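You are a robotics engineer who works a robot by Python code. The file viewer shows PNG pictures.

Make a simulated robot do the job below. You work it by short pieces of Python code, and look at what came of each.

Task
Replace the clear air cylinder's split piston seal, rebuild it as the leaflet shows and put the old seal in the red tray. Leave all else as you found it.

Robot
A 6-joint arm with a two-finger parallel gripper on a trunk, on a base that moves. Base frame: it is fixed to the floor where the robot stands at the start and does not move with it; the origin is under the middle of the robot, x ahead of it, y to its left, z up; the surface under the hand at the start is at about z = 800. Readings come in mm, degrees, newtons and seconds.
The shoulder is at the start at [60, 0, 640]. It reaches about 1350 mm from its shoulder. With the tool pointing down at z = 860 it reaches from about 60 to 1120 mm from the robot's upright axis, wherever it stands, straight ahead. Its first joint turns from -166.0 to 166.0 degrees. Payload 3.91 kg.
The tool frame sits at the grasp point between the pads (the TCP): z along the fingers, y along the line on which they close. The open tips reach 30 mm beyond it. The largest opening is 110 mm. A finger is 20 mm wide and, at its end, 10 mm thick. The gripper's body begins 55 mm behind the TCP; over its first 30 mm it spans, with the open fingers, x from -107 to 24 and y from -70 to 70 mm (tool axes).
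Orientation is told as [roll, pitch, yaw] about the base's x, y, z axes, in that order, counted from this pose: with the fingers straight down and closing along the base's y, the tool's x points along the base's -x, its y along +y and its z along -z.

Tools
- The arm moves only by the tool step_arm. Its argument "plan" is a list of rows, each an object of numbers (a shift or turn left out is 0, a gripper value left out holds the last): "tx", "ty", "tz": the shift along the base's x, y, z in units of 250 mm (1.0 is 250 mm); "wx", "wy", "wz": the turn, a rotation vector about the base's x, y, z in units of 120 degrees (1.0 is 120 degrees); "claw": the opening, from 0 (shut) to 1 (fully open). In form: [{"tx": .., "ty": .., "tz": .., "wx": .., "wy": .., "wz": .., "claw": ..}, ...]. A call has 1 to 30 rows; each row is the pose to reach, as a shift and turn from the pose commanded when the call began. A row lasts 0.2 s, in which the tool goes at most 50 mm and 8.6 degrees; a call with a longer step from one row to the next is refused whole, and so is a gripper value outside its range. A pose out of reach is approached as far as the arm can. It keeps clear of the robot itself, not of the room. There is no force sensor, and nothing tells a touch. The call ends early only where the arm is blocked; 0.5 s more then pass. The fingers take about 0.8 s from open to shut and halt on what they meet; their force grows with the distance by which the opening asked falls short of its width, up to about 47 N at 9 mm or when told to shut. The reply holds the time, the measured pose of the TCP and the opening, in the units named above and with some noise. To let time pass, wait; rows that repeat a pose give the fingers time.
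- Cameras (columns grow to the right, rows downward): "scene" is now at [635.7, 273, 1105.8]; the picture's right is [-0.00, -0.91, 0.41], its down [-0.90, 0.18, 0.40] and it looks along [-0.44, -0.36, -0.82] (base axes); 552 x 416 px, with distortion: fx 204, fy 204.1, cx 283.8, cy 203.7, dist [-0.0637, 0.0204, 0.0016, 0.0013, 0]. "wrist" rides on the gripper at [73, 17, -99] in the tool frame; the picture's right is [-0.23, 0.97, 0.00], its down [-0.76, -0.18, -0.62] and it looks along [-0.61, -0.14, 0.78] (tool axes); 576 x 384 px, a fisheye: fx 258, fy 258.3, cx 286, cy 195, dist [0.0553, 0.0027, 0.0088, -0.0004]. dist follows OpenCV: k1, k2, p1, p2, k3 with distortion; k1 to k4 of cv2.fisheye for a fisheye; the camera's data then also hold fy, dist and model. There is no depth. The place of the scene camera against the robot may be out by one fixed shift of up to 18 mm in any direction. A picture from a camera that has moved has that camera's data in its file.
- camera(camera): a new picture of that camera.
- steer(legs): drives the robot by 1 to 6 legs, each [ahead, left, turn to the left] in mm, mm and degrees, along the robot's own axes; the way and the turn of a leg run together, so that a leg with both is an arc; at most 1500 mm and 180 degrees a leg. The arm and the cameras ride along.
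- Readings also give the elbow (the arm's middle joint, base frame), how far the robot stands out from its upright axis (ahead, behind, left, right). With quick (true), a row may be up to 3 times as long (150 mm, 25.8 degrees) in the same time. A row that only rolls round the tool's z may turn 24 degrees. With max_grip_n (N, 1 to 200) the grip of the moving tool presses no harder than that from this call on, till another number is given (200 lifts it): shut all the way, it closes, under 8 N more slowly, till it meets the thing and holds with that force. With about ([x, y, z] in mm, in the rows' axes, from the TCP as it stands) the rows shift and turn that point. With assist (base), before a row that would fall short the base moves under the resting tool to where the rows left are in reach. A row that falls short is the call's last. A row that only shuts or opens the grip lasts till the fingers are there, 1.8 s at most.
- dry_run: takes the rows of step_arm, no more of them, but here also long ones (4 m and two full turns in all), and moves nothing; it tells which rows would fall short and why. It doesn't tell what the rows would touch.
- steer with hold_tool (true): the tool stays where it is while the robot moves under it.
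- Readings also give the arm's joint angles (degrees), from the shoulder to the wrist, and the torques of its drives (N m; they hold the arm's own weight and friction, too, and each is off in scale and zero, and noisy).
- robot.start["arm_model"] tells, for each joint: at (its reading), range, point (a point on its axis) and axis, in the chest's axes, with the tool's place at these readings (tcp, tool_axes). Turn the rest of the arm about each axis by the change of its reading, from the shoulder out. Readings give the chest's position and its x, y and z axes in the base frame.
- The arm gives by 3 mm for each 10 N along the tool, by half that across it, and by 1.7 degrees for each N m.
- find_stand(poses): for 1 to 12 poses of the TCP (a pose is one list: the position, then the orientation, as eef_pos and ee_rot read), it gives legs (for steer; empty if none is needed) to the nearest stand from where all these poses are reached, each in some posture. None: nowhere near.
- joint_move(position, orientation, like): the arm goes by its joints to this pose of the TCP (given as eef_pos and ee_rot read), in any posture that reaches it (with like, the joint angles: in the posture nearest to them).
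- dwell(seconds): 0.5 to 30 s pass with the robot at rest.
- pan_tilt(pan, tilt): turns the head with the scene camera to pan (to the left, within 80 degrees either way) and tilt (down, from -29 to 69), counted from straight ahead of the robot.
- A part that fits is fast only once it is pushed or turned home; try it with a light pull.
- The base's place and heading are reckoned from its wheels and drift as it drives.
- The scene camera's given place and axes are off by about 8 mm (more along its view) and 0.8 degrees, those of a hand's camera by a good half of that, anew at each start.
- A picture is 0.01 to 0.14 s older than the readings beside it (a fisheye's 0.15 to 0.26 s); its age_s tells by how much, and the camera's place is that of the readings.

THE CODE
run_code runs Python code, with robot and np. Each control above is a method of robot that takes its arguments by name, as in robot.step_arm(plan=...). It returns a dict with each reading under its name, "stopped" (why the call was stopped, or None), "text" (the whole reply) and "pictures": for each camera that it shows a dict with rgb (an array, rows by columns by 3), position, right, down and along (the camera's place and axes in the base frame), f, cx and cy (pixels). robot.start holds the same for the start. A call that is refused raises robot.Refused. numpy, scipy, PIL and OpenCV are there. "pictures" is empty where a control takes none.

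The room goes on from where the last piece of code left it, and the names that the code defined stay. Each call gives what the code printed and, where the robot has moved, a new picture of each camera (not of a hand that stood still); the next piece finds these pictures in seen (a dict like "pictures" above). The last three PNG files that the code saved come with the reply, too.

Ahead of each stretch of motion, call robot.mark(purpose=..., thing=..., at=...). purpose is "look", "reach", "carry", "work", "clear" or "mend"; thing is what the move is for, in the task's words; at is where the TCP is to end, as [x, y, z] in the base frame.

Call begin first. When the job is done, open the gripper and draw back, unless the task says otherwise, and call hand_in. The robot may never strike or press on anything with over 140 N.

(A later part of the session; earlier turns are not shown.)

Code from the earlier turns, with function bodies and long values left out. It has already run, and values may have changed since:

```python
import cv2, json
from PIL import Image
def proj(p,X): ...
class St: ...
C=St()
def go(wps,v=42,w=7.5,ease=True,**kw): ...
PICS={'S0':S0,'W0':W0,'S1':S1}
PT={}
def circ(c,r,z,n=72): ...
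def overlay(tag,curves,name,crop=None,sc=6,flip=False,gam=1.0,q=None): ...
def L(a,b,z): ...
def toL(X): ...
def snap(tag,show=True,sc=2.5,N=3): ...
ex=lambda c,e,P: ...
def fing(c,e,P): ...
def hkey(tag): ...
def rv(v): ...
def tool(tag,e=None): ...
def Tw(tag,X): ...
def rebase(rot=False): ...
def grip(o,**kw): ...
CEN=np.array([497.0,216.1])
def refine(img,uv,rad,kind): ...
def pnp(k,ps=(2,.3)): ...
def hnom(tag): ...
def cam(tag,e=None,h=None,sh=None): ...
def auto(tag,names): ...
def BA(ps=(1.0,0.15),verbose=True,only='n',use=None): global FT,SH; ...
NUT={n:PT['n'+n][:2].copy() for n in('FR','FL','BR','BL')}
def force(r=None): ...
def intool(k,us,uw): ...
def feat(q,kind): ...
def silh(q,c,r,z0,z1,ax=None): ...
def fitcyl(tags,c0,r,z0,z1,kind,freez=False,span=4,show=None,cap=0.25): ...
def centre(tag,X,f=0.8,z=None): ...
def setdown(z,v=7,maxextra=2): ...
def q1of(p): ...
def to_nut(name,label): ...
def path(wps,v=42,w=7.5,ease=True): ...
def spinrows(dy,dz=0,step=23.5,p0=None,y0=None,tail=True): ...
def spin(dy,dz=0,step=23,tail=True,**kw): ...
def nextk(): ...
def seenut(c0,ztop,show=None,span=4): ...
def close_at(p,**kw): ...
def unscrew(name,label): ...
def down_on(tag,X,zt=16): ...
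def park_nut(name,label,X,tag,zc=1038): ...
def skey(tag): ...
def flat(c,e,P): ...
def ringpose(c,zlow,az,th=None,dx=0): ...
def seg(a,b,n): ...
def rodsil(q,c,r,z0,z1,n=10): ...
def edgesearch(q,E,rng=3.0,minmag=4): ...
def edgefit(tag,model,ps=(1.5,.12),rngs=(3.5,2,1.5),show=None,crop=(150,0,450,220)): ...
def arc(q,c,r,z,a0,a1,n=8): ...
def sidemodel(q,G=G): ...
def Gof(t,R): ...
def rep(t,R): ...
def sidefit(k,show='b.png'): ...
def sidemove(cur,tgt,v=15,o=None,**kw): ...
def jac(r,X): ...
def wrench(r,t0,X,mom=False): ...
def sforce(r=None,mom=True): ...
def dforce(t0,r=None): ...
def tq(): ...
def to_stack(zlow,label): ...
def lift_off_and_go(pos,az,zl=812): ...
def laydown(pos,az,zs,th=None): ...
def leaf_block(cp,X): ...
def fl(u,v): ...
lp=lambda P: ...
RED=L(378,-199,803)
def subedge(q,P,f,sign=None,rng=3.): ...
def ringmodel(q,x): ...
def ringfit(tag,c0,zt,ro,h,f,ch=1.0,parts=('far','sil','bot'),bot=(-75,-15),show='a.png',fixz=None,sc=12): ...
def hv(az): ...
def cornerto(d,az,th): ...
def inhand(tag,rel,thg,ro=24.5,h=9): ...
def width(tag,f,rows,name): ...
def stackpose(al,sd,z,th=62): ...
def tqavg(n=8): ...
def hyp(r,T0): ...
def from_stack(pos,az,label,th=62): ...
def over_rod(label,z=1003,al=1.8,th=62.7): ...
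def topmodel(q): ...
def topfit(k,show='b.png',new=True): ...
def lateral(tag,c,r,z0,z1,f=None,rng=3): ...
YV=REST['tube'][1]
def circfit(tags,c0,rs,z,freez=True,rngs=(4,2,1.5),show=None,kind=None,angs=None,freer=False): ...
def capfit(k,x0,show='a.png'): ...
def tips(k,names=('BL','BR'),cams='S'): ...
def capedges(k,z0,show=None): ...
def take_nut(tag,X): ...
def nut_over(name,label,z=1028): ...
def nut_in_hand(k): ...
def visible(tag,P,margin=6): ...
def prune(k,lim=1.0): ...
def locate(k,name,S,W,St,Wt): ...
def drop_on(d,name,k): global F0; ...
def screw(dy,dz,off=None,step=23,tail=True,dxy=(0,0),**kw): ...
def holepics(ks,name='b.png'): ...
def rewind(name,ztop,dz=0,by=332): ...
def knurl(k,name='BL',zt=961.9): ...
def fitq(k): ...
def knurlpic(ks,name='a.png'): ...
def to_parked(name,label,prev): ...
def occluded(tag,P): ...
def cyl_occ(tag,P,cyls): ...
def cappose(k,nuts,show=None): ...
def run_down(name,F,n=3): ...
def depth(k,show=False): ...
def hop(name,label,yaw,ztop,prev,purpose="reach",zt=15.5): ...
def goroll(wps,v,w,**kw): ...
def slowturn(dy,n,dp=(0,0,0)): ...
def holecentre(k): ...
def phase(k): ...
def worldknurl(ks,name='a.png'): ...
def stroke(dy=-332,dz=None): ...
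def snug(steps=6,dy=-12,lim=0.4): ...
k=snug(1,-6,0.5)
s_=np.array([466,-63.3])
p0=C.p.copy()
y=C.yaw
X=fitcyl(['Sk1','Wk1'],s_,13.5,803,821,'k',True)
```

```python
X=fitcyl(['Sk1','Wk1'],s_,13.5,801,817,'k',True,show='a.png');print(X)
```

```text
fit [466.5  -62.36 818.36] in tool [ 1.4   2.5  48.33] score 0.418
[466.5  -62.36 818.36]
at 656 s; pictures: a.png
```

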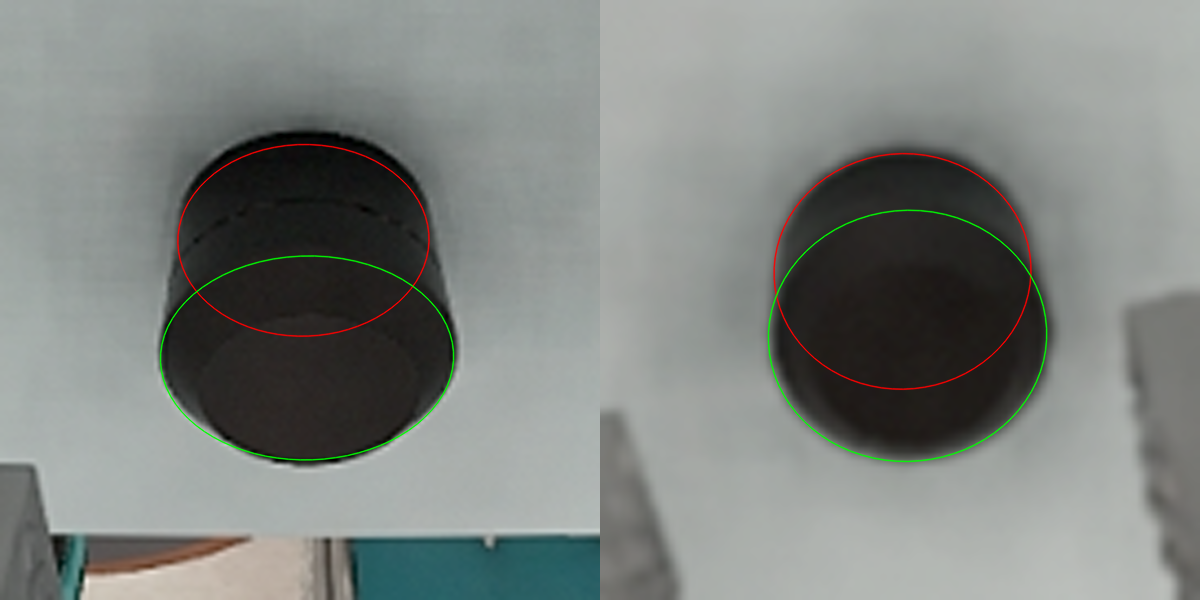

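```python
X=fitcyl(['Sk1','Wk1'],s_,13.5,800.3,817.5,'k',True);d=X-tool('Wk1')[0];print(d)
p=np.r_[C.p[:2]+0.8*d[:2],831.6]
go([(p+[0,0,14],None,None),(p,None,None)],v=14,quiet=True)
snap('k2',show=False);t,R=tool('Wk2');X=fitcyl(['Sk2','Wk2'],X[:2],13.5,800.3,817.5,'k',True,span=2);print(t,C.last['eef_pos'],force())
close_at(centre('Wk2',X,.7));print(force())
snap('k3',show=False);X=fitcyl(['Sk3','Wk3'],X[:2],13.5,800.3,817.5,'k',True,span=2,show='a.png')
```

```text
fit [466.8  -62.34 818.46] in tool [ 1.11  2.43 48.23] score 0.476
[ -1.6    2.06 -48.24]
fit [466.55 -63.15 817.04] in tool [-0.79 -0.51 13.67] score 0.391
[465.6 -62.9 830.7] [465.6, -62.9, 830.7] [-0.59 -0.47  3.1 ]
t 658.5 pos [465.7, -62.7, 831.5] rot [0.1, -0.1, 16.7] open 27.0 stopped None | cmd [465.38 -61.82 831.6 ] [ 0.    0.   16.63] 
   q [8.8, -14.8, 0.0, 129.6, 0.2, 65.1, -25.7] tq [-0.92, -8.16, 0.61, -23.67, 0.02, -0.77, 0.09]
[-2.9   0.12  9.06]
fit [466.65 -62.46 817.54] in tool [-0.96 -0.06 13.97] score 0.362
at 659 s; pictures: scene, wrist, a.png
```

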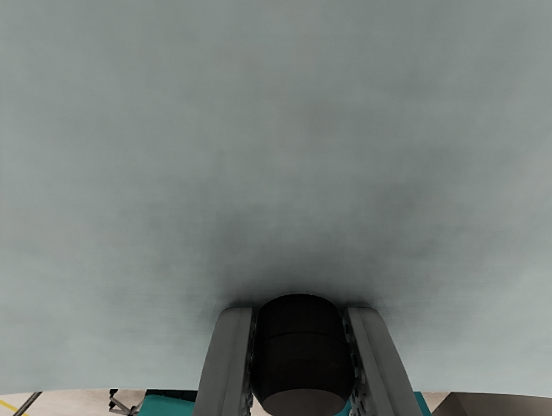

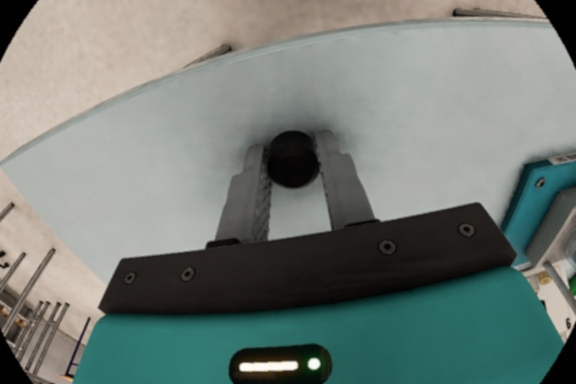

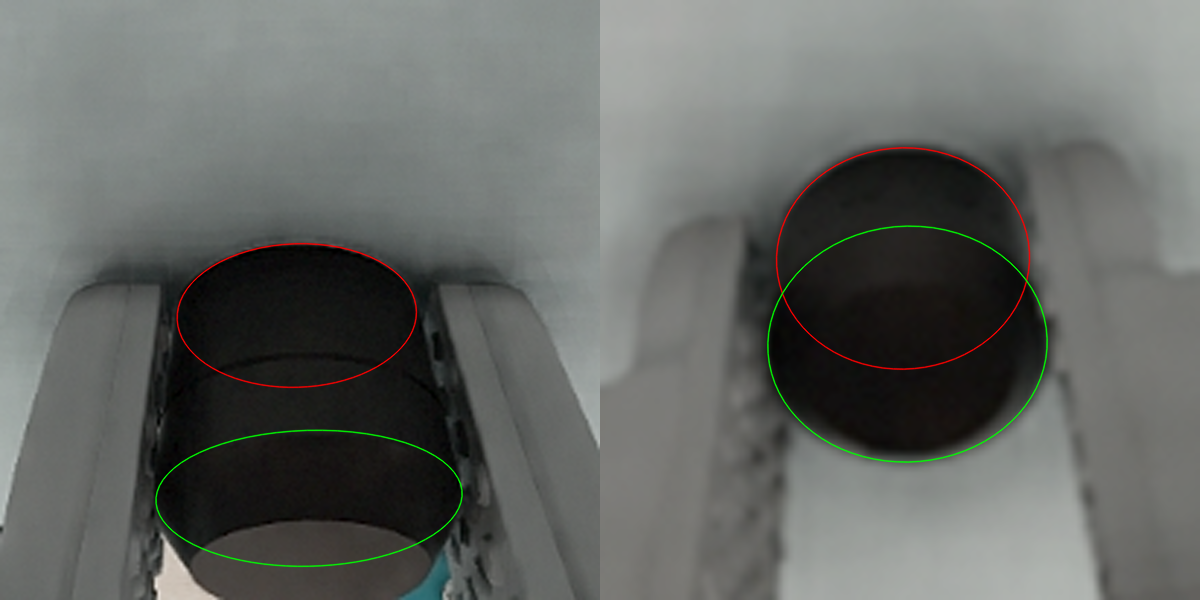

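```python
t,R=tool('Wk3');XK=(X-t)@R+[0,0,17.2];print(XK)
n=np.array([497.5,216.9]);off=C.R@XK;p0=C.p.copy();e=n-off[:2]
robot.mark(purpose="carry",thing="black rod cap",at=[*map(float,e),1011.])
go([(p0+[0,0,50],None,None),(np.r_[0.93*p0[:2]+0.07*e,985],None,None),(np.r_[0.55*p0[:2]+0.45*e,1052],None,None),(np.r_[0.1*p0[:2]+0.9*e,1056],None,None),(np.r_[e,1044],None,None)])
snap('k4',show=False)
```

```text
[-0.96 -0.06 31.17]
t 662.4 pos [495.8, 217.4, 1040.0] rot [0.0, -0.1, 16.7] open 27.0 stopped None | cmd [ 496.56  216.69 1044.  ] [ 0.    0.   16.63] 
   q [-26.5, -10.7, 0.0, 103.8, -0.1, 86.6, 9.8] tq [0.19, -17.81, 1.41, -27.14, 0.07, -0.26, -0.04]
at 662 s; pictures: scene, wrist
```

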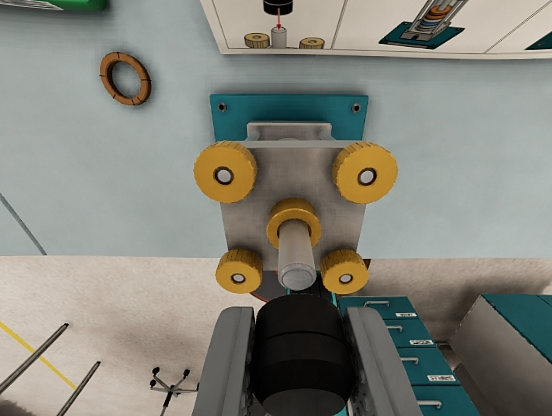

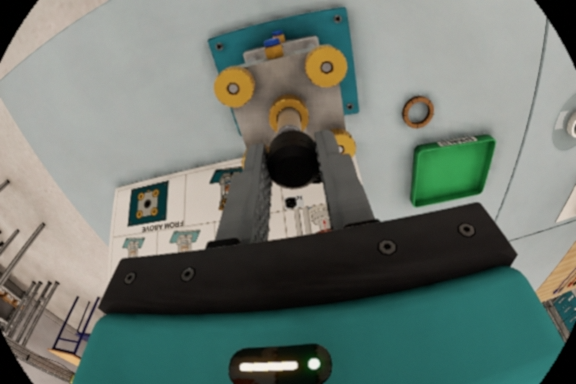

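```python
k='k4';auto('S'+k,['sBL','sBR']);auto('W'+k,['sFL','sFR','sBL']);pnp(k);prune(k,1.5);tips(k,('BL','BR','FL','FR'),'S');tips(k,('FL','FR'),'W');pnp(k);t,R=prune(k)
Xr=circfit(['S'+k],PT['rod'][:2],[5.0],990.8,freez=False,show='a.png',freer=True)
Xk=fitcyl(['S'+k,'W'+k],(t+R@XK)[:2],13.5,t[2]-31.2,t[2]-14,'k',True,span=2,show='b.png')
print(t+R@XK)
```

```text
k4 seen [ 496.22  216.95 1041.1 ] [-0.   -0.19 16.55] read [ 495.8  217.4 1040. ] [ 0.  -0.1 16.7] cmd [ 496.56  216.69 1044.  ] | SsBL:0.7 SsBR:0.3 WsFL:0.2 WsFR:0.6 WsBL:0.3
k4 seen [ 496.52  216.73 1040.8 ] [ 0.07 -0.15 16.55] read [ 495.8  217.4 1040. ] [ 0.  -0.1 16.7] cmd [ 496.56  216.69 1044.  ] | SsBL:0.8 SsBR:0.4 WsFL:0.2 WsFR:0.6 WsBL:0.4 StBL:0.6 StBR:0.2 StFL:0.9 StFR:0.3 WtFL:1.7 WtFR:0.9
k4 seen [ 496.31  216.56 1040.64] [ 0.08 -0.21 16.61] read [ 495.8  217.4 1040. ] [ 0.  -0.1 16.7] cmd [ 496.56  216.69 1044.  ] | SsBL:0.7 SsBR:0.5 WsFL:0.3 WsFR:0.5 WsBL:0.4 StBL:0.2 StBR:0.1 StFL:0.6 StFR:0.2 WtFR:1.1
k4 seen [ 496.23  216.43 1040.58] [ 0.11 -0.24 16.61] read [ 495.8  217.4 1040. ] [ 0.  -0.1 16.7] cmd [ 496.56  216.69 1044.  ] | SsBL:0.7 SsBR:0.5 WsFL:0.3 WsFR:0.5 WsBL:0.4 StBL:0.2 StBR:0.1 StFL:0.5 StFR:0.1
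circle [496.1  215.75 990.8    1.51] in tool [ 0.53 -0.71 49.77]
fit [ 497.16  216.9  1026.9 ] in tool [-0.97  0.16 13.68] score 0.311
[ 497.27  216.74 1009.41]
at 662 s; pictures: a.png, b.png
```

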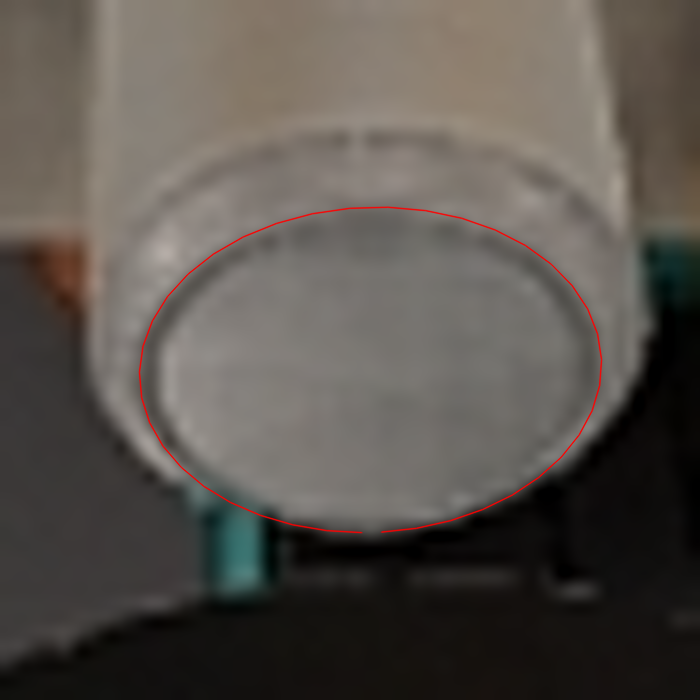

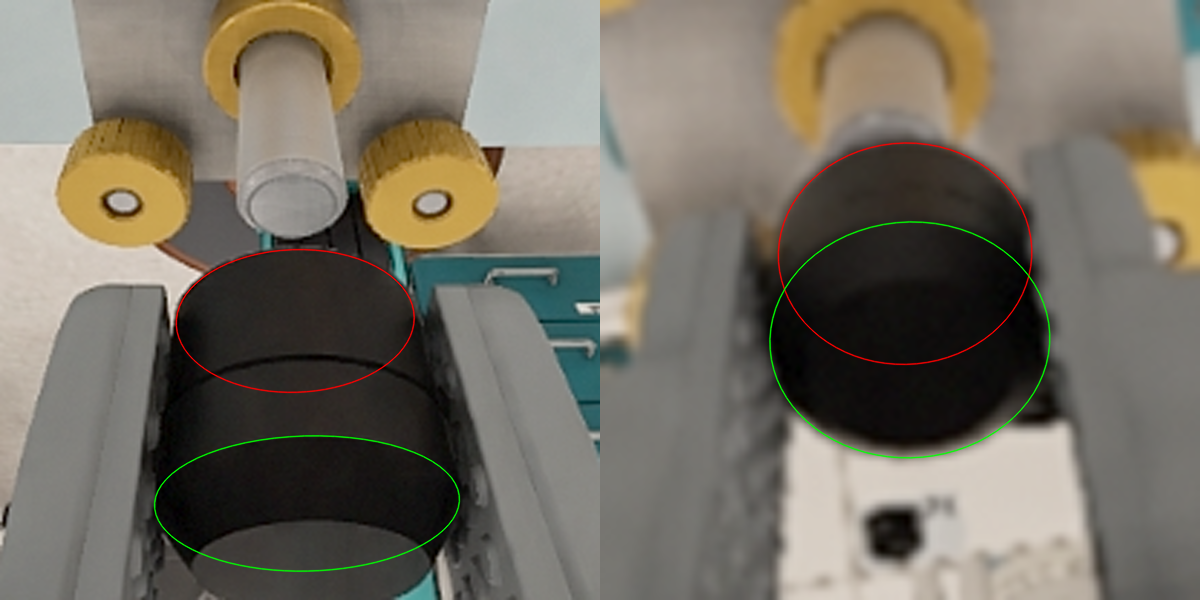

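```python
def kz(show=None):
    k='k%d'%nextk();snap(k,show=False);t,R=tool('W'+k)
    Xk=fitcyl(['S'+k,'W'+k],(t+R@XK)[:2],13.5,t[2]-31.2,t[2]-14,'k',True,span=2,show=show);return k,Xk
F0=force();pc=C.p+[-.2,-.5,0]
go([(np.r_[pc[:2],1030],None,None),(np.r_[pc[:2],1025],None,None)],v=10,ease=False,quiet=True)
go([(np.r_[pc[:2],1018],None,None)],v=3.5,ease=False,quiet=True);F=force()-F0;print('entered?',C.last['eef_pos'],F)
if F[2]<6:
    go([(np.r_[pc[:2],1012],None,None)],v=3,quiet=True);F=force()-F0;print(C.last['eef_pos'],F)
k,Xk=kz('a.png')
```

```text
entered? [497.2, 214.7, 1015.7] [-2.08  3.28 -1.58]
[495.5, 215.3, 1012.5] [1.53 3.09 4.51]
fit [496.49 215.74 998.31] in tool [-1.03  0.14 14.2 ] score 0.342
at 665 s; pictures: scene, wrist, a.png
```

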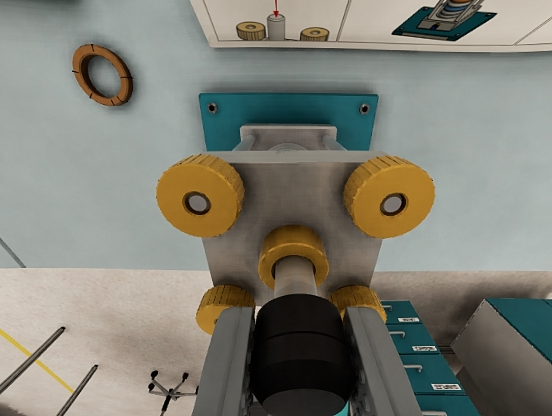

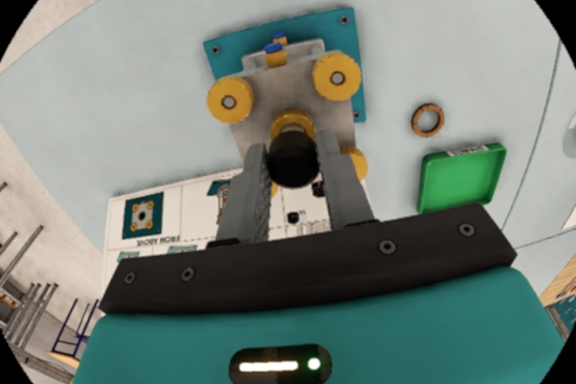

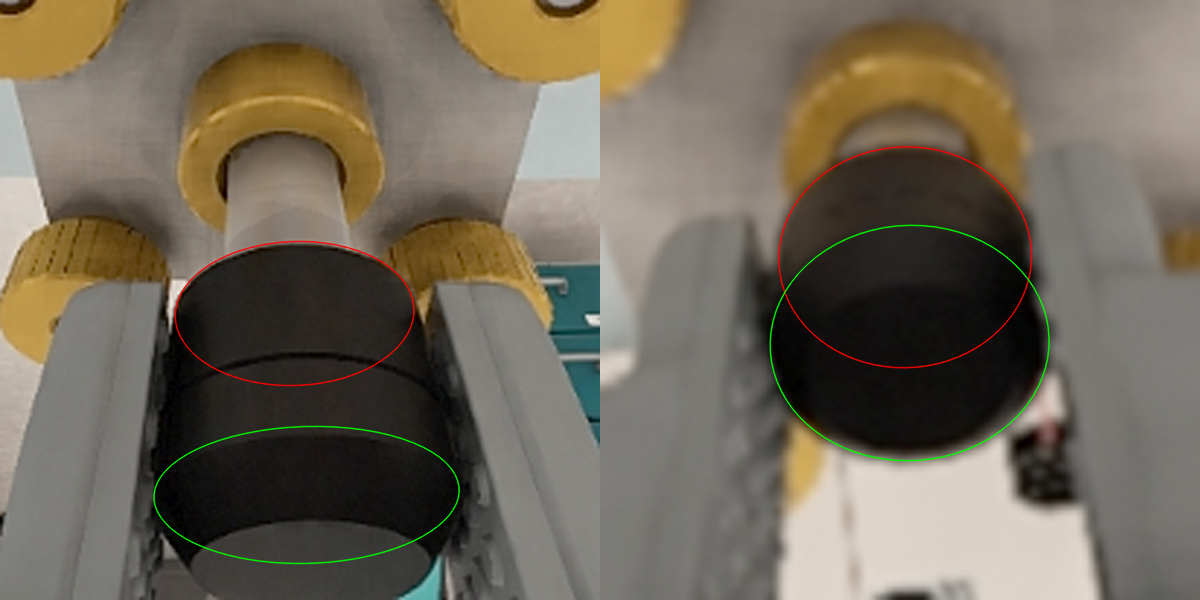

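```python
robot.mark(purpose="work",thing="black rod cap",at=[*map(float,pc[:2]),1009.])
def zseen(k):
    auto('S'+k,['sBL','sBR']);auto('W'+k,['sFL','sFR','sBL']);pnp(k);prune(k,1.5);tips(k,('BL','BR'),'S');tips(k,('FL','FR'),'W');pnp(k);t,R=prune(k);return t
print(zseen(k))
go([(np.r_[pc[:2],1004.5],None,None)],v=2,ease=False,quiet=True);print(C.last['eef_pos'],force()-F0,C.last['stopped'])
k,Xk=kz('a.png');print(zseen(k))
```

```text
k118 seen [ 495.82  215.49 1012.67] [-0.05 -0.22 16.76] read [ 495.5  215.3 1012.5] [ 0.  -0.2 16.7] cmd [ 496.36  216.19 1012.  ] | SsBL:0.2 SsBR:0.2 WsFL:0.2 WsFR:0.1 WsBL:3.7
k118 seen [ 495.98  215.25 1012.5 ] [-0.01 -0.2  16.7 ] read [ 495.5  215.3 1012.5] [ 0.  -0.2 16.7] cmd [ 496.36  216.19 1012.  ] | SsBL:0.0 SsBR:0.1 WsFL:0.1 WsFR:0.1
k118 seen [ 496.11  214.9  1012.08] [ 0.08 -0.2  16.72] read [ 495.5  215.3 1012.5] [ 0.  -0.2 16.7] cmd [ 496.36  216.19 1012.  ] | SsBL:0.2 SsBR:0.2 WsFL:0.1 WsFR:0.2 StBL:0.4 StBR:0.4 WtFL:0.6 WtFR:0.5
[ 496.11  214.9  1012.08]
[495.4, 215.1, 1011.7] [ 2.07  6.   25.79] None
fit [496.47 215.58 997.52] in tool [-1.06  0.1  14.19] score 0.343
k119 seen [ 495.36  215.6  1011.49] [ 0.18 -0.39 16.78] read [ 495.4  215.1 1011.7] [ 0.2 -0.4 16.7] cmd [ 496.36  216.19 1004.5 ] | SsBL:0.2 SsBR:0.2 WsFL:0.2 WsFR:0.2 WsBL:3.4
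k119 seen [ 495.51  215.33 1011.35] [ 0.22 -0.38 16.72] read [ 495.4  215.1 1011.7] [ 0.2 -0.4 16.7] cmd [ 496.36  216.19 1004.5 ] | SsBL:0.0 SsBR:0.2 WsFL:0.1 WsFR:0.2
k119 seen [ 495.75  215.13 1010.99] [ 0.28 -0.34 16.74] read [ 495.4  215.1 1011.7] [ 0.2 -0.4 16.7] cmd [ 496.36  216.19 1004.5 ] | SsBL:0.1 SsBR:0.3 WsFL:0.1 WsFR:0.2 StBL:0.5 StBR:0.3 WtFL:0.6 WtFR:0.6
[ 495.75  215.13 1010.99]
at 666 s; pictures: scene, wrist, a.png
```

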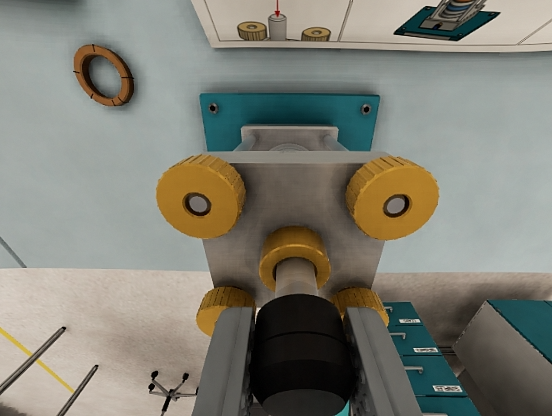

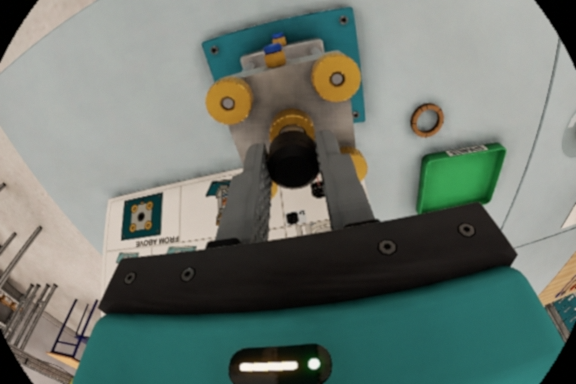

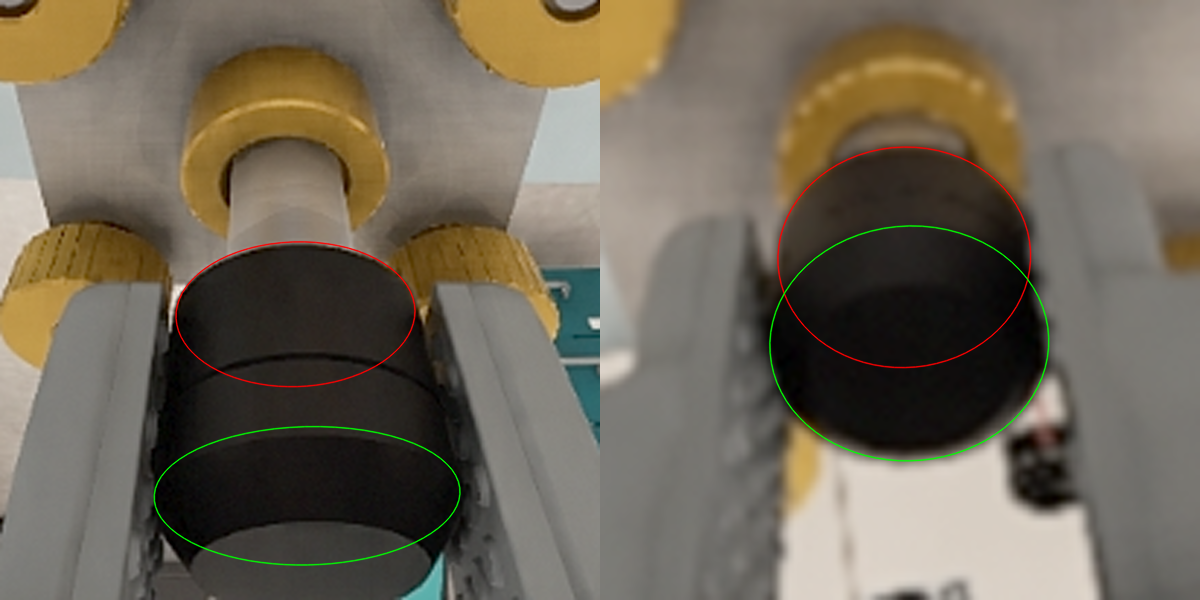

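```python
go([(np.r_[pc[:2],1030],None,None)],v=6,quiet=True);print(C.last['eef_pos'],force()-F0,C.last['stopped'])
k,Xk=kz('a.png');print(zseen(k))
```

```text
[496.4, 215.5, 1025.8] [-0.65  3.   -5.84] None
fit [ 497.32  215.95 1011.64] in tool [-1.01  0.12 14.16] score 0.338
k120 seen [ 496.31  215.43 1026.7 ] [ 0.11 -0.06 16.85] read [ 496.4  215.5 1025.8] [ 0.2  0.  16.7] cmd [ 496.36  216.19 1030.  ] | SsBL:0.2 SsBR:0.3 WsFL:0.4 WsFR:0.1 WsBL:2.6
k120 seen [ 496.45  215.09 1026.58] [ 0.16 -0.06 16.77] read [ 496.4  215.5 1025.8] [ 0.2  0.  16.7] cmd [ 496.36  216.19 1030.  ] | SsBL:0.2 SsBR:0.2 WsFL:0.3 WsFR:0.2
k120 seen [ 496.32  215.   1026.5 ] [ 0.17 -0.11 16.76] read [ 496.4  215.5 1025.8] [ 0.2  0.  16.7] cmd [ 496.36  216.19 1030.  ] | SsBL:0.2 SsBR:0.2 WsFL:0.3 WsFR:0.2 StBL:0.5 StBR:0.4 WtFL:0.6 WtFR:0.8
[ 496.32  215.   1026.5 ]
at 668 s; pictures: scene, wrist, a.png
```

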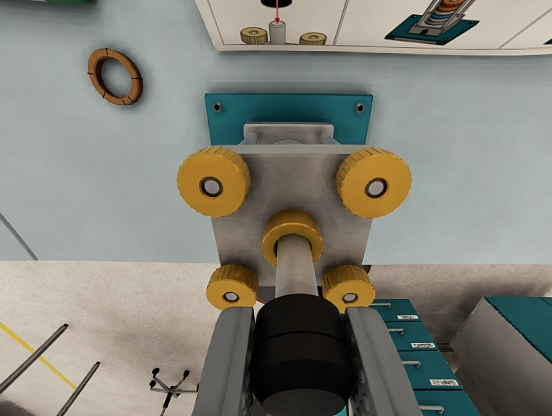

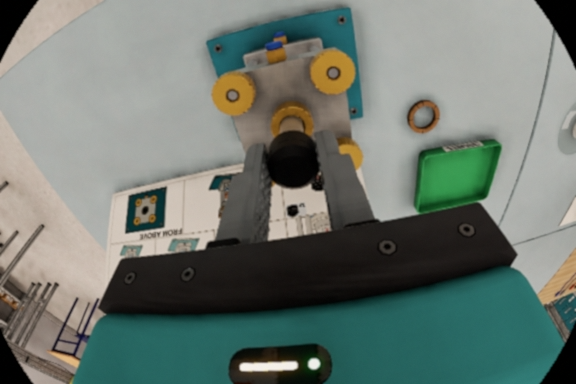

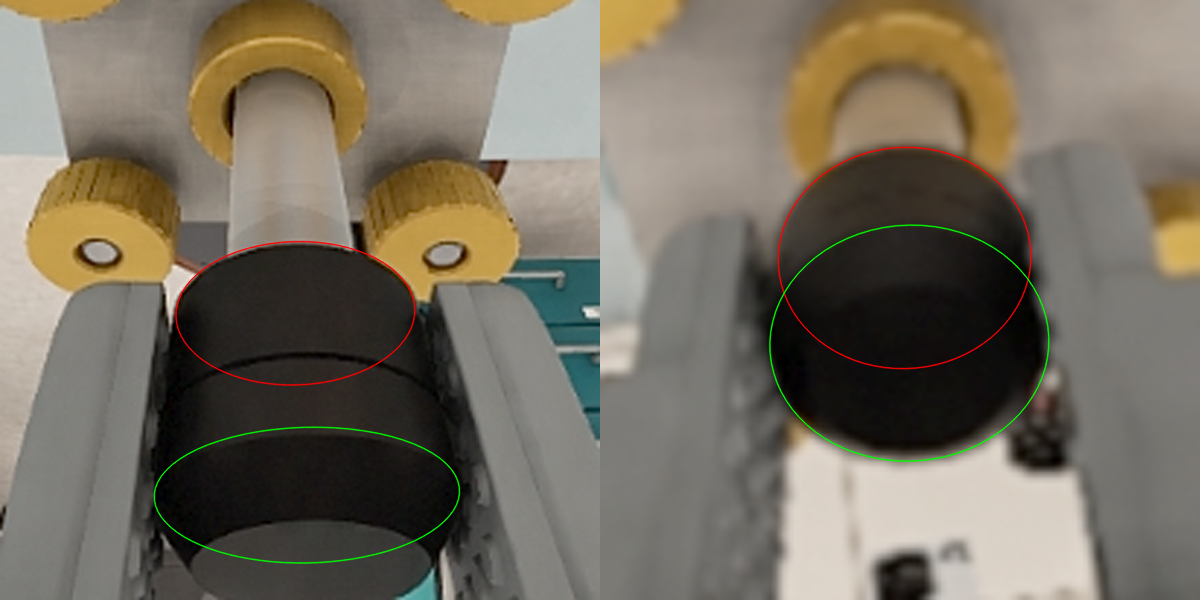

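```python
q=cam('S'+k);print(toL(q['position']) if 'position' in q else q.keys())
u=proj(q,np.r_[CEN[:2],992])[0].astype(int)
im=overlay('S'+k,[circ(CEN[:2],8,989.2),circ(CEN[:2],6.4,990.8)],'a.png',(u[0]-45,u[1]-60,u[0]+45,u[1]+30),10,gam=.8)
```

```text
[  64.6     4.08 1035.95]
at 668 s; pictures: a.png
```

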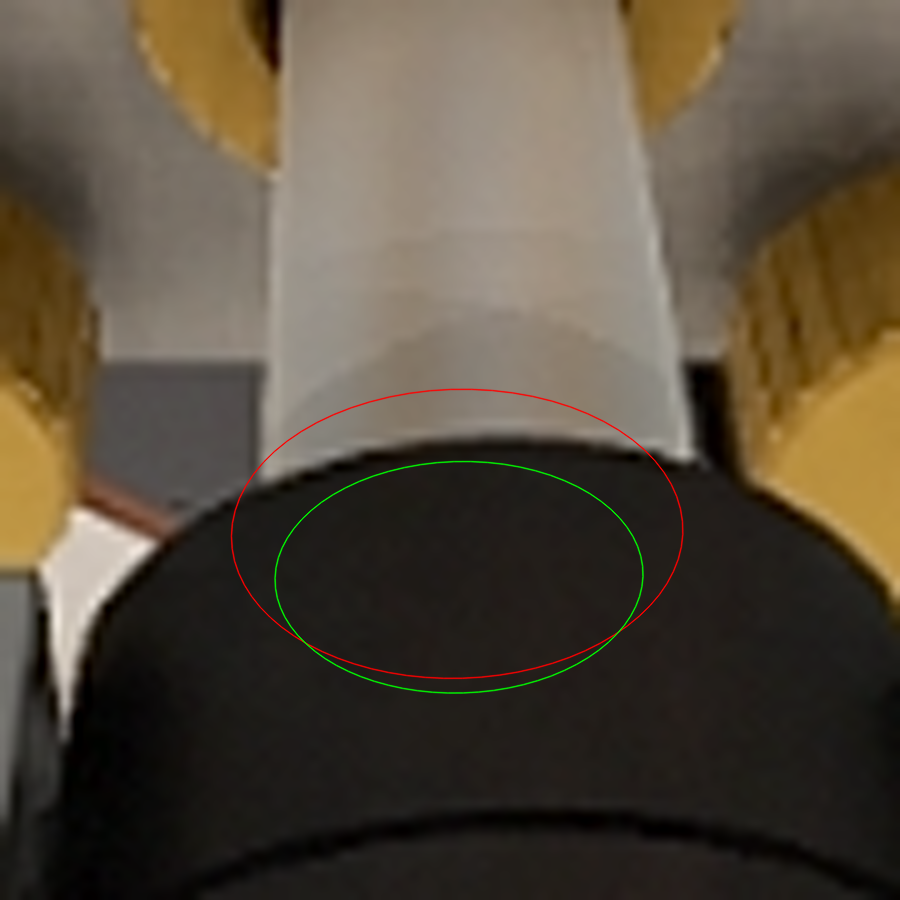

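```python
ims=[]
for kk in ['k4',k]:
    q=cam('S'+kk);u=proj(q,np.r_[CEN[:2],992])[0].astype(int)
    a=overlay('S'+kk,[circ([496.3,215.9],8,989.2)],'a.png',(u[0]-35,u[1]-45,u[0]+35,u[1]+15),8,gam=.8)
    u=proj(q,L(25,0,840))[0].astype(int)
    b=overlay('S'+kk,[],'a.png',(u[0]-35,u[1]-20,u[0]+35,u[1]+20),8,gam=.8)
    ims.append(np.vstack([a,b]))
Image.fromarray(np.hstack(ims)).save('a.png')
```

```text
at 668 s; pictures: a.png
```

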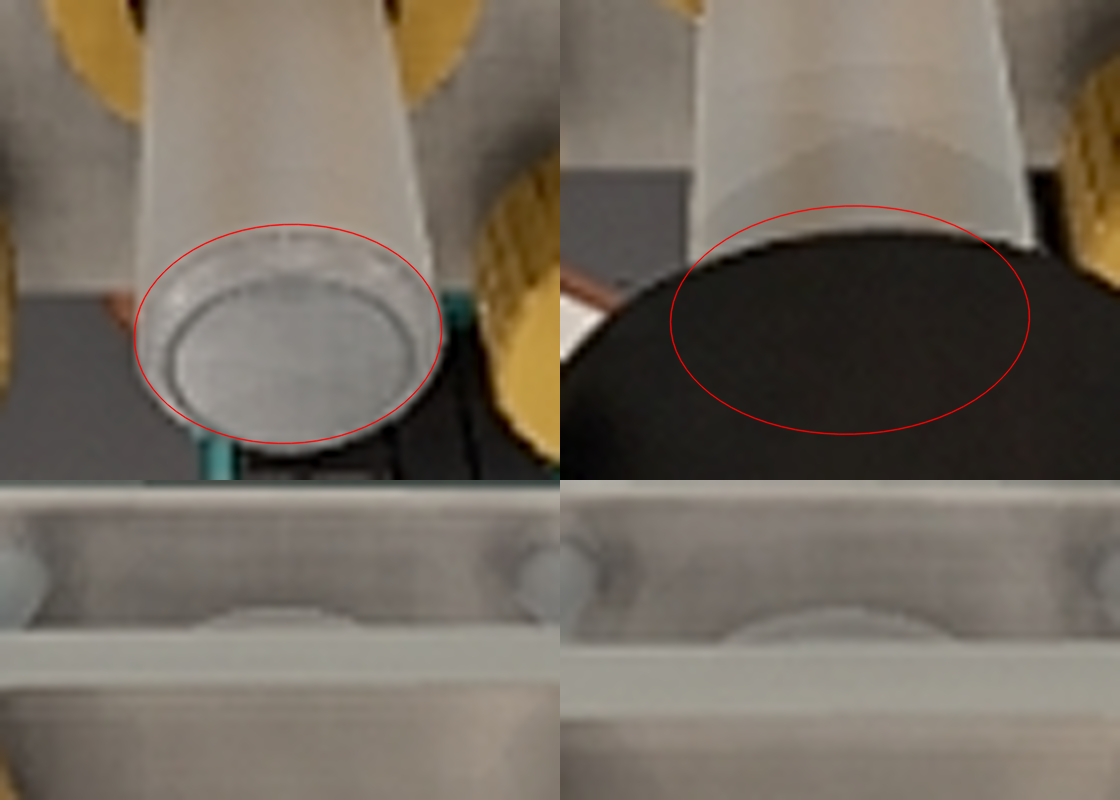

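```python
go([(np.r_[pc[:2],1038],None,None)],v=6,quiet=True);print(C.last['eef_pos'],force()-F0,C.last['stopped'])
k,Xk=kz('a.png')
```

```text
[496.6, 214.8, 1035.3] [-0.44  3.   -5.81] None
fit [ 497.58  215.3  1021.63] in tool [-1.06  0.15 13.67] score 0.326
at 669 s; pictures: scene, wrist, a.png
```

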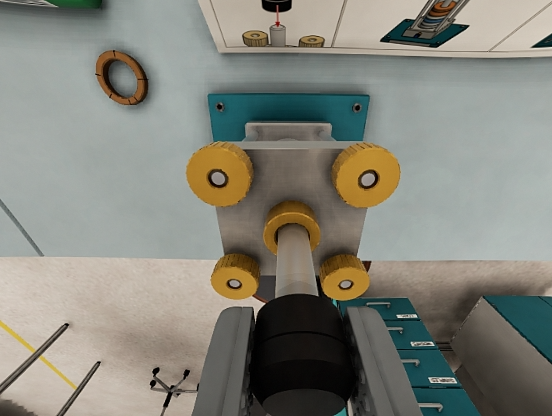

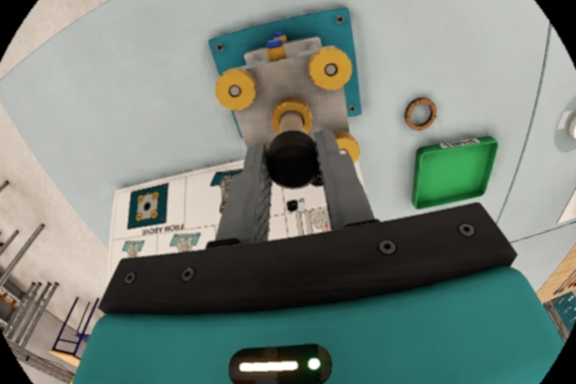

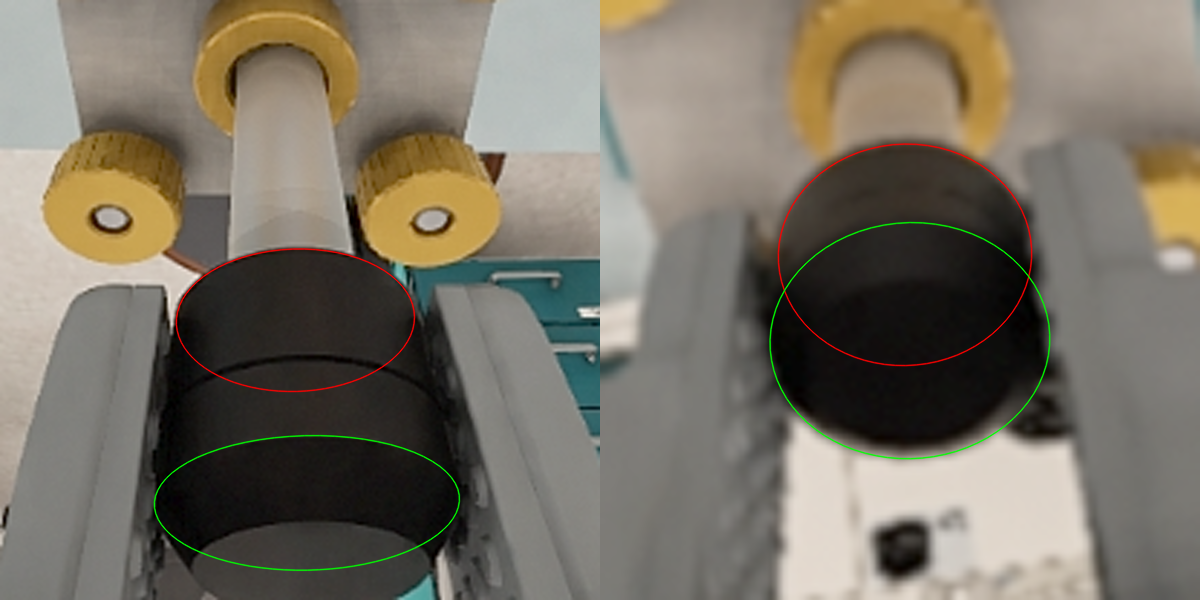

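```python
go([(np.r_[pc[:2],1010],None,None)],v=8,quiet=True);print(C.last['eef_pos'],force()-F0,C.last['stopped'])
k,Xk=kz();print(zseen(k))
print({a:b for a,b in C.last.items() if a not in('pictures','text')})
print(sorted(PICS.keys()))
```

```text
[497.0, 216.5, 1011.9] [-0.28  4.37  8.56] None
fit [497.96 217.05 997.81] in tool [-1.05  0.18 14.09] score 0.344
k122 seen [ 496.49  215.53 1011.58] [ 0.22 -0.08 16.76] read [ 497.   216.5 1011.9] [ 0.3 -0.1 16.7] cmd [ 496.36  216.19 1010.  ] | SsBL:0.3 SsBR:0.2 WsFL:0.3 WsFR:0.1 WsBL:4.1
k122 seen [ 496.64  215.42 1011.3 ] [ 0.23 -0.05 16.72] read [ 497.   216.5 1011.9] [ 0.3 -0.1 16.7] cmd [ 496.36  216.19 1010.  ] | SsBL:0.1 SsBR:0.2 WsFL:0.2 WsFR:0.2
k122 seen [ 496.4   214.94 1011.09] [ 0.33 -0.15 16.72] read [ 497.   216.5 1011.9] [ 0.3 -0.1 16.7] cmd [ 496.36  216.19 1010.  ] | SsBL:0.1 SsBR:0.2 WsFL:0.1 WsFR:0.2 StBL:0.3 StBR:0.3 WtFL:0.3 WtFR:0.6
[ 496.4   214.94 1011.09]
{'stopped': None, 'clock': 670.4, 'eef_pos': [497.0, 216.5, 1011.9], 'ee_rot': [0.3, -0.1, 16.7], 'opening': 27.0, 'joint angles': [-26.1, -10.8, 0.0, 107.0, 0.3, 83.4, 9.4], 'joint torques': [0.03, -13.91, 0.97, -22.06, -0.8, 0.1, 0.02], 'elbow': [1.8, -27.2, 1232.3], "joints allow a turn about the tool's z of": [160.0, -180.0], 'robot x, y, heading': [-0.5, -3.1, -0.3], 'stands out': [613.0, 305.0, 305.0, 305.0], 'chest position': [60.6, 0.9, 638.6], 'chest axes': [[1.0, 0.0, -0.0017], [0.0, 1.0, -0.0006], [0.0017, 0.0006, 1.0]], 'head pan, tilt': [0.1, 28.0]}
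['S0', 'S1', 'S10', 'S100', 'S101', 'S103', 'S105', 'S11', 'S112', 'S113', 'S12', 'S13', 'S14', 'S15', 'S16', 'S17', 'S18', 'S19', 'S2', 'S20', 'S21', 'S22', 'S23', 'S24', 'S25', 'S3', 'S31', 'S32', 'S33', 'S34', 'S35', 'S36', 'S37', 'S38', 'S39', 'S4', 'S40', 'S41', 'S42', 'S43', 'S44', 'S45', 'S46', 'S47', 'S48', 'S49', 'S5', 'S50', 'S51', 'S52', 'S53', 'S54', 'S55', 'S56', 'S57', 'S58', 'S59', 'S6', 'S60', 'S61', 'S62', 'S63', 'S64', 'S65', 'S66', 'S67', 'S68', 'S69', 'S7', 'S70', 'S72', 'S74', 'S76', 'S8', 'S82', 'S83', 'S85', 'S86', 'S88', 'S9', 'S90', 'S96', 'S97', 'S98', 'Scap0', 'Scap1', 'Scap10', 'Scap11', 'Scap12', 'Scap2', 'Scap3', 'Scap4', 'Scap5', 'Scap6', 'Scap7', 'Scap8', 'Scap9', 'Sk1', 'Sk118', 'Sk119', 'Sk120', 'Sk121', 'Sk122', 'Sk2', 'Sk3', 'Sk4', 'Slk0', 'SnA', 'SnA10', 'SnA11', 'SnA12', 'SnA13', 'SnA14', 'SnA15', 'SnA16', 'SnA17', 'SnA18', 'SnA19', 'SnA20', 'SnA21', 'SnA22', 'SnA23', 'SnA4', 'SnA5', 'SnA6', 'SnA7', 'SnA8', 'SnA9', 'SnB', 'SnB3', 'SnB4', 'SnB5', 'SnB6', 'SnC', 'SnD', 'Sns0', 'Sns1', 'Sns2', 'Sns3', 'Sns4', 'Sns5', 'Sns6', 'Sns7', 'Sor0', 'Sor1', 'Sor10', 'Sor11', 'Sor12', 'Sor13', 'Sor14', 'Sor15', 'Sor16', 'Sor17', 'Sor18', 'Sor19', 'Sor2', 'Sor3', 'Sor4', 'Sor5', 'Sor6', 'Sor7', 'Sor8', 'Sor9', 'Sos0', 'Sos1', 'Sos2', 'Sos3', 'Sos4', 'Sos5', 'Sse9', 'Stube0', 'Stube1', 'Stube10', 'Stube11', 'Stube12', 'Stube2', 'Stube3', 'Stube4', 'Stube5', 'Stube6', 'Stube7', 'Stube8', 'Stube9', 'Swh0', 'Swh1', 'Swh2', 'Swh3', 'Swh4', 'Swh5', 'Swh6', 'Swh7', 'Swh8', 'Swh9', 'Sx102', 'Sx104', 'Sx106', 'Sx107', 'Sx108', 'Sx109', 'Sx110', 'Sx111', 'Sx114', 'Sx115', 'Sx116', 'Sx117', 'Sx71', 'Sx73', 'Sx75', 'Sx77', 'Sx78', 'Sx79', 'Sx80', 'Sx81', 'Sx84', 'Sx87', 'Sx89', 'Sx91', 'Sx92', 'Sx93', 'Sx94', 'Sx95', 'Sx99', 'W0', 'W10', 'W100', 'W101', 'W103',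 'W105', 'W11', 'W112', 'W113', 'W12', 'W13', 'W14', 'W15', 'W16', 'W17', 'W18', 'W19', 'W2', 'W20', 'W21', 'W22', 'W23', 'W24', 'W25', 'W3', 'W31', 'W32', 'W33', 'W34', 'W35', 'W36', 'W37', 'W38', 'W39', 'W4', 'W40', 'W41', 'W42', 'W43', 'W44', 'W45', 'W46', 'W47', 'W48', 'W49', 'W5', 'W50', 'W51', 'W52', 'W53', 'W54', 'W55', 'W56', 'W57', 'W58', 'W59', 'W6', 'W60', 'W61', 'W62', 'W63', 'W64', 'W65', 'W66', 'W67', 'W68', 'W69', 'W7', 'W70', 'W72', 'W74', 'W76', 'W8', 'W82', 'W83', 'W85', 'W86', 'W88', 'W9', 'W90', 'W96', 'W97', 'W98', 'Wcap0', 'Wcap1', 'Wcap10', 'Wcap11', 'Wcap12', 'Wcap2', 'Wcap3', 'Wcap4', 'Wcap5', 'Wcap6', 'Wcap7', 'Wcap8', 'Wcap9', 'Wk1', 'Wk118', 'Wk119', 'Wk120', 'Wk121', 'Wk122', 'Wk2', 'Wk3', 'Wk4', 'Wlk0', 'WnA', 'WnA10', 'WnA11', 'WnA12', 'WnA13', 'WnA14', 'WnA15', 'WnA16', 'WnA17', 'WnA18', 'WnA19', 'WnA20', 'WnA21', 'WnA22', 'WnA23', 'WnA4', 'WnA5', 'WnA6', 'WnA7', 'WnA8', 'WnA9', 'WnB', 'WnB3', 'WnB4', 'WnB5', 'WnB6', 'WnC', 'WnD', 'Wns0', 'Wns1', 'Wns2', 'Wns3', 'Wns4', 'Wns5', 'Wns6', 'Wns7', 'Wor0', 'Wor1', 'Wor10', 'Wor11', 'Wor12', 'Wor13', 'Wor14', 'Wor15', 'Wor16', 'Wor17', 'Wor18', 'Wor19', 'Wor2', 'Wor3', 'Wor4', 'Wor5', 'Wor6', 'Wor7', 'Wor8', 'Wor9', 'Wos0', 'Wos1', 'Wos2', 'Wos3', 'Wos4', 'Wos5', 'Wse9', 'Wtube0', 'Wtube1', 'Wtube10', 'Wtube11', 'Wtube12', 'Wtube2', 'Wtube3', 'Wtube4', 'Wtube5', 'Wtube6', 'Wtube7', 'Wtube8', 'Wtube9', 'Wwh0', 'Wwh1', 'Wwh2', 'Wwh3', 'Wwh4', 'Wwh5', 'Wwh6', 'Wwh7', 'Wwh8', 'Wwh9', 'Wx102', 'Wx104', 'Wx106', 'Wx107', 'Wx108', 'Wx109', 'Wx110', 'Wx111', 'Wx114', 'Wx115', 'Wx116', 'Wx117', 'Wx71', 'Wx73', 'Wx75', 'Wx77', 'Wx78', 'Wx79', 'Wx80', 'Wx81', 'Wx84', 'Wx87', 'Wx89', 'Wx91', 'Wx92', 'Wx93', 'Wx94', 'Wx95', 'Wx99']
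at 670 s; pictures: scene, wrist
```

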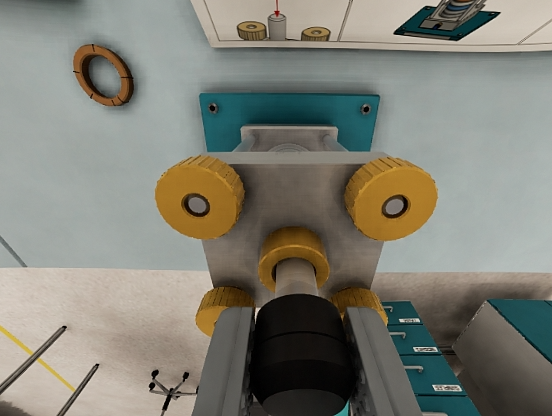

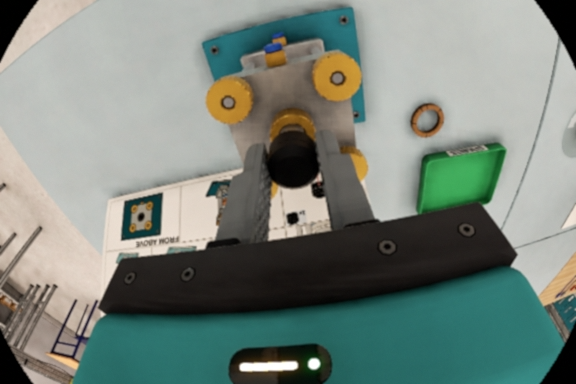

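```python
def vis(P,tagf=lambda t:True):
    out=[]
    for t in PICS:
        if not tagf(t): continue
        try:
            q=cam(t);d=np.array(P)-q['position'];c=d@q['along']/np.linalg.norm(d);uv=proj(q,np.array(P,float))[0];H,W=q['rgb'].shape[:2]
            if c>0.3 and 10<uv[0]<W-10 and 10<uv[1]<H-10: out.append((t,np.round(uv).astype(int).tolist(),np.round(toL(q['position'])).astype(int).tolist()))
        except Exception as e: pass
    return out
v=vis(RED)
for t,uv,p in v:
    g=cam(t)['rgb'][uv[1],uv[0]].astype(int)
    if g[0]>1.6*g[1]: print(t,uv,p,g)
def sheet(tags,name,cols=3,sc=1):
    ims=[]
    for t in tags:
        im=cv2.resize(PICS[t]['rgb'],(576*sc,416*sc)).copy();cv2.putText(im,t,(5,20),0,.7,(255,0,0),2);ims.append(im)
    while len(ims)%cols: ims.append(ims[0]*0)
    Image.fromarray(np.vstack([np.hstack(ims[i:i+cols]) for i in range(0,len(ims),cols)])).save(name)
sheet(['S0','W0','S1','S2','S3','W2'],'a.png')
print(robot.start['arm_model'])
```

```text
S31 [21, 314] [-64, 13, 987] [64 39  4]
S33 [22, 312] [-63, 13, 989] [69 42  4]
Wwh4 [188, 168] [-251, 291, 808] [119  51  15]
Wwh5 [187, 169] [-252, 289, 807] [104  43  12]
Wlk0 [297, 97] [177, 289, 1139] [205  53  40]
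Wwh6 [187, 168] [-252, 290, 808] [91 37  8]
WnA6 [492, 213] [39, 107, 1078] [114  38   5]
Wx116 [514, 190] [49, 103, 1077] [146  52   7]
{'at': [-31.72, 1.44, 0.0, 87.21, -0.13, 91.12, 31.69], 'range': [[-164.0, 164.0], [-84.0, 118.0], [0.0, 0.0], [2.0, 147.0], [-164.0, 164.0], [-115.0, 115.0], [-172.0, 172.0]], 'point': [[-1.4, -0.6, -149.3], [-1.8, -0.7, 0.7], [1.5, 1.4, 178.5], [48.5, 30.7, 592.3], [196.4, 122.1, 643.2], [512.8, 317.7, 653.1], [513.3, 317.8, 583.1]], 'axis': [[0.0028, 0.0012, -1.0], [-0.5257, 0.8506, -0.0005], [0.0, 0.0, 0.0], [-0.5257, 0.8506, -0.0005], [0.8503, 0.5256, 0.0265], [-0.5257, 0.8507, -0.0028], [0.0074, 0.0013, -1.0]], 'slides': [False, False, False, False, False, False, False], 'tcp': [514.3, 318.0, 448.1], 'tool_axes': [[-1.0, -0.0004, -0.0074], [-0.0004, 1.0, 0.0013], [0.0074, 0.0013, -1.0]]}
at 670 s; pictures: a.png
```

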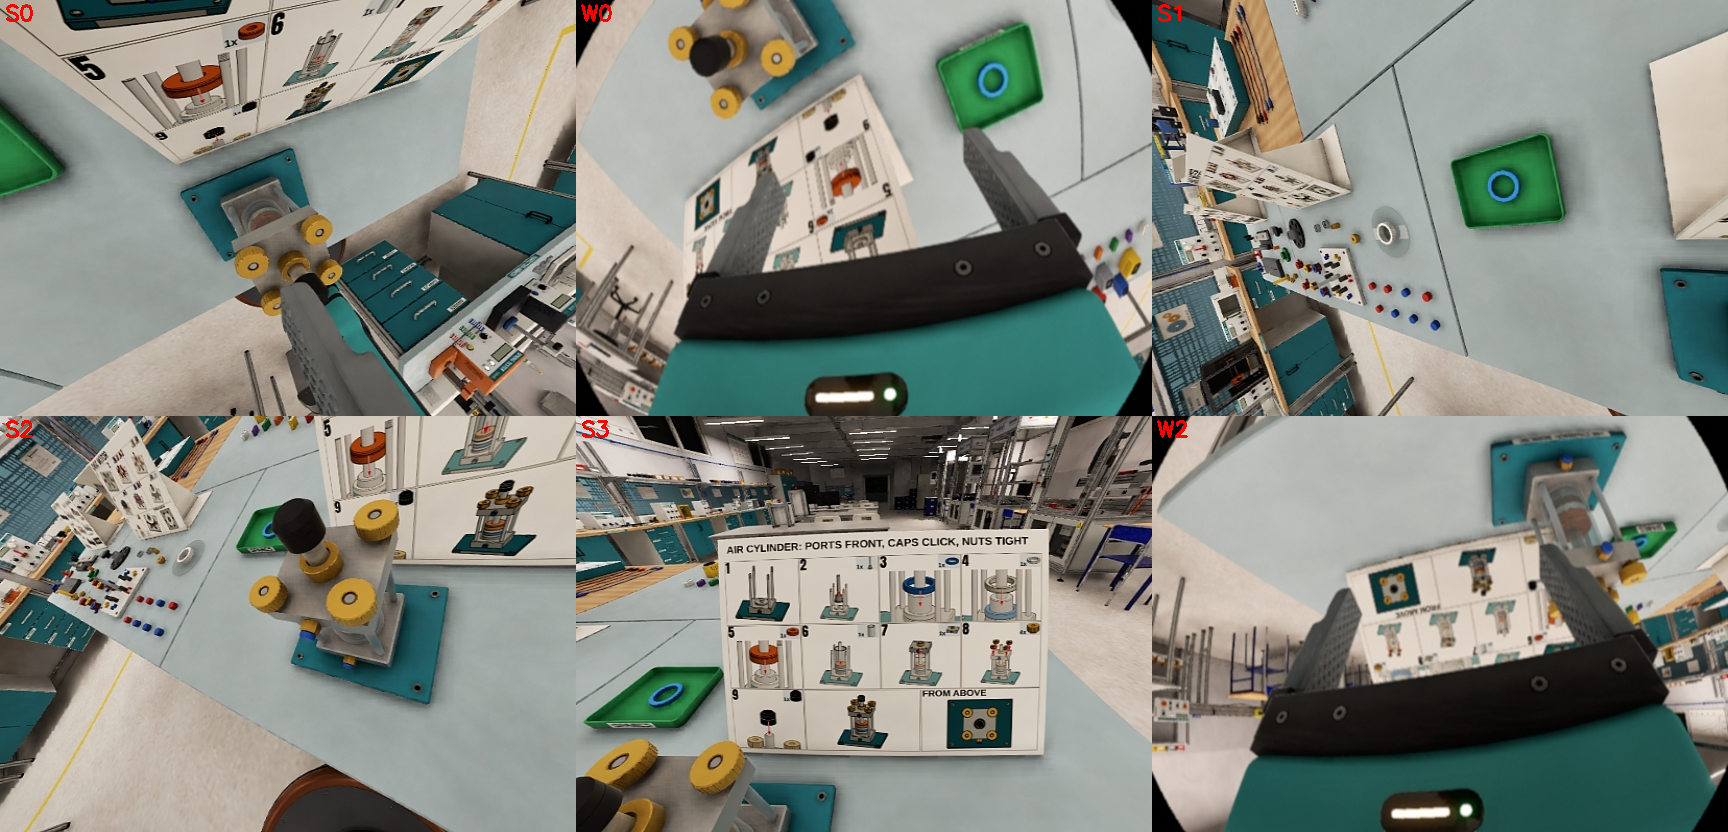

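```python
ims=[cv2.resize(PICS[t]['rgb'],None,fx=2.5,fy=2.5,interpolation=cv2.INTER_CUBIC) for t in ['Wlk0']]
Image.fromarray(ims[0]).save('a.png')
Image.fromarray(cv2.resize(PICS['Slk0']['rgb'],None,fx=2.5,fy=2.5,interpolation=cv2.INTER_CUBIC)).save('b.png')
print(PICS['Wlk0']['tcp'],PICS['Wlk0']['rot'],toL(cam('Slk0')['position']))
```

```text
[ 651.9  444.9 1108.5] [  0.3 -40.4 -50. ] [ 341.86  213.38 1261.84]
at 670 s; pictures: a.png, b.png
```

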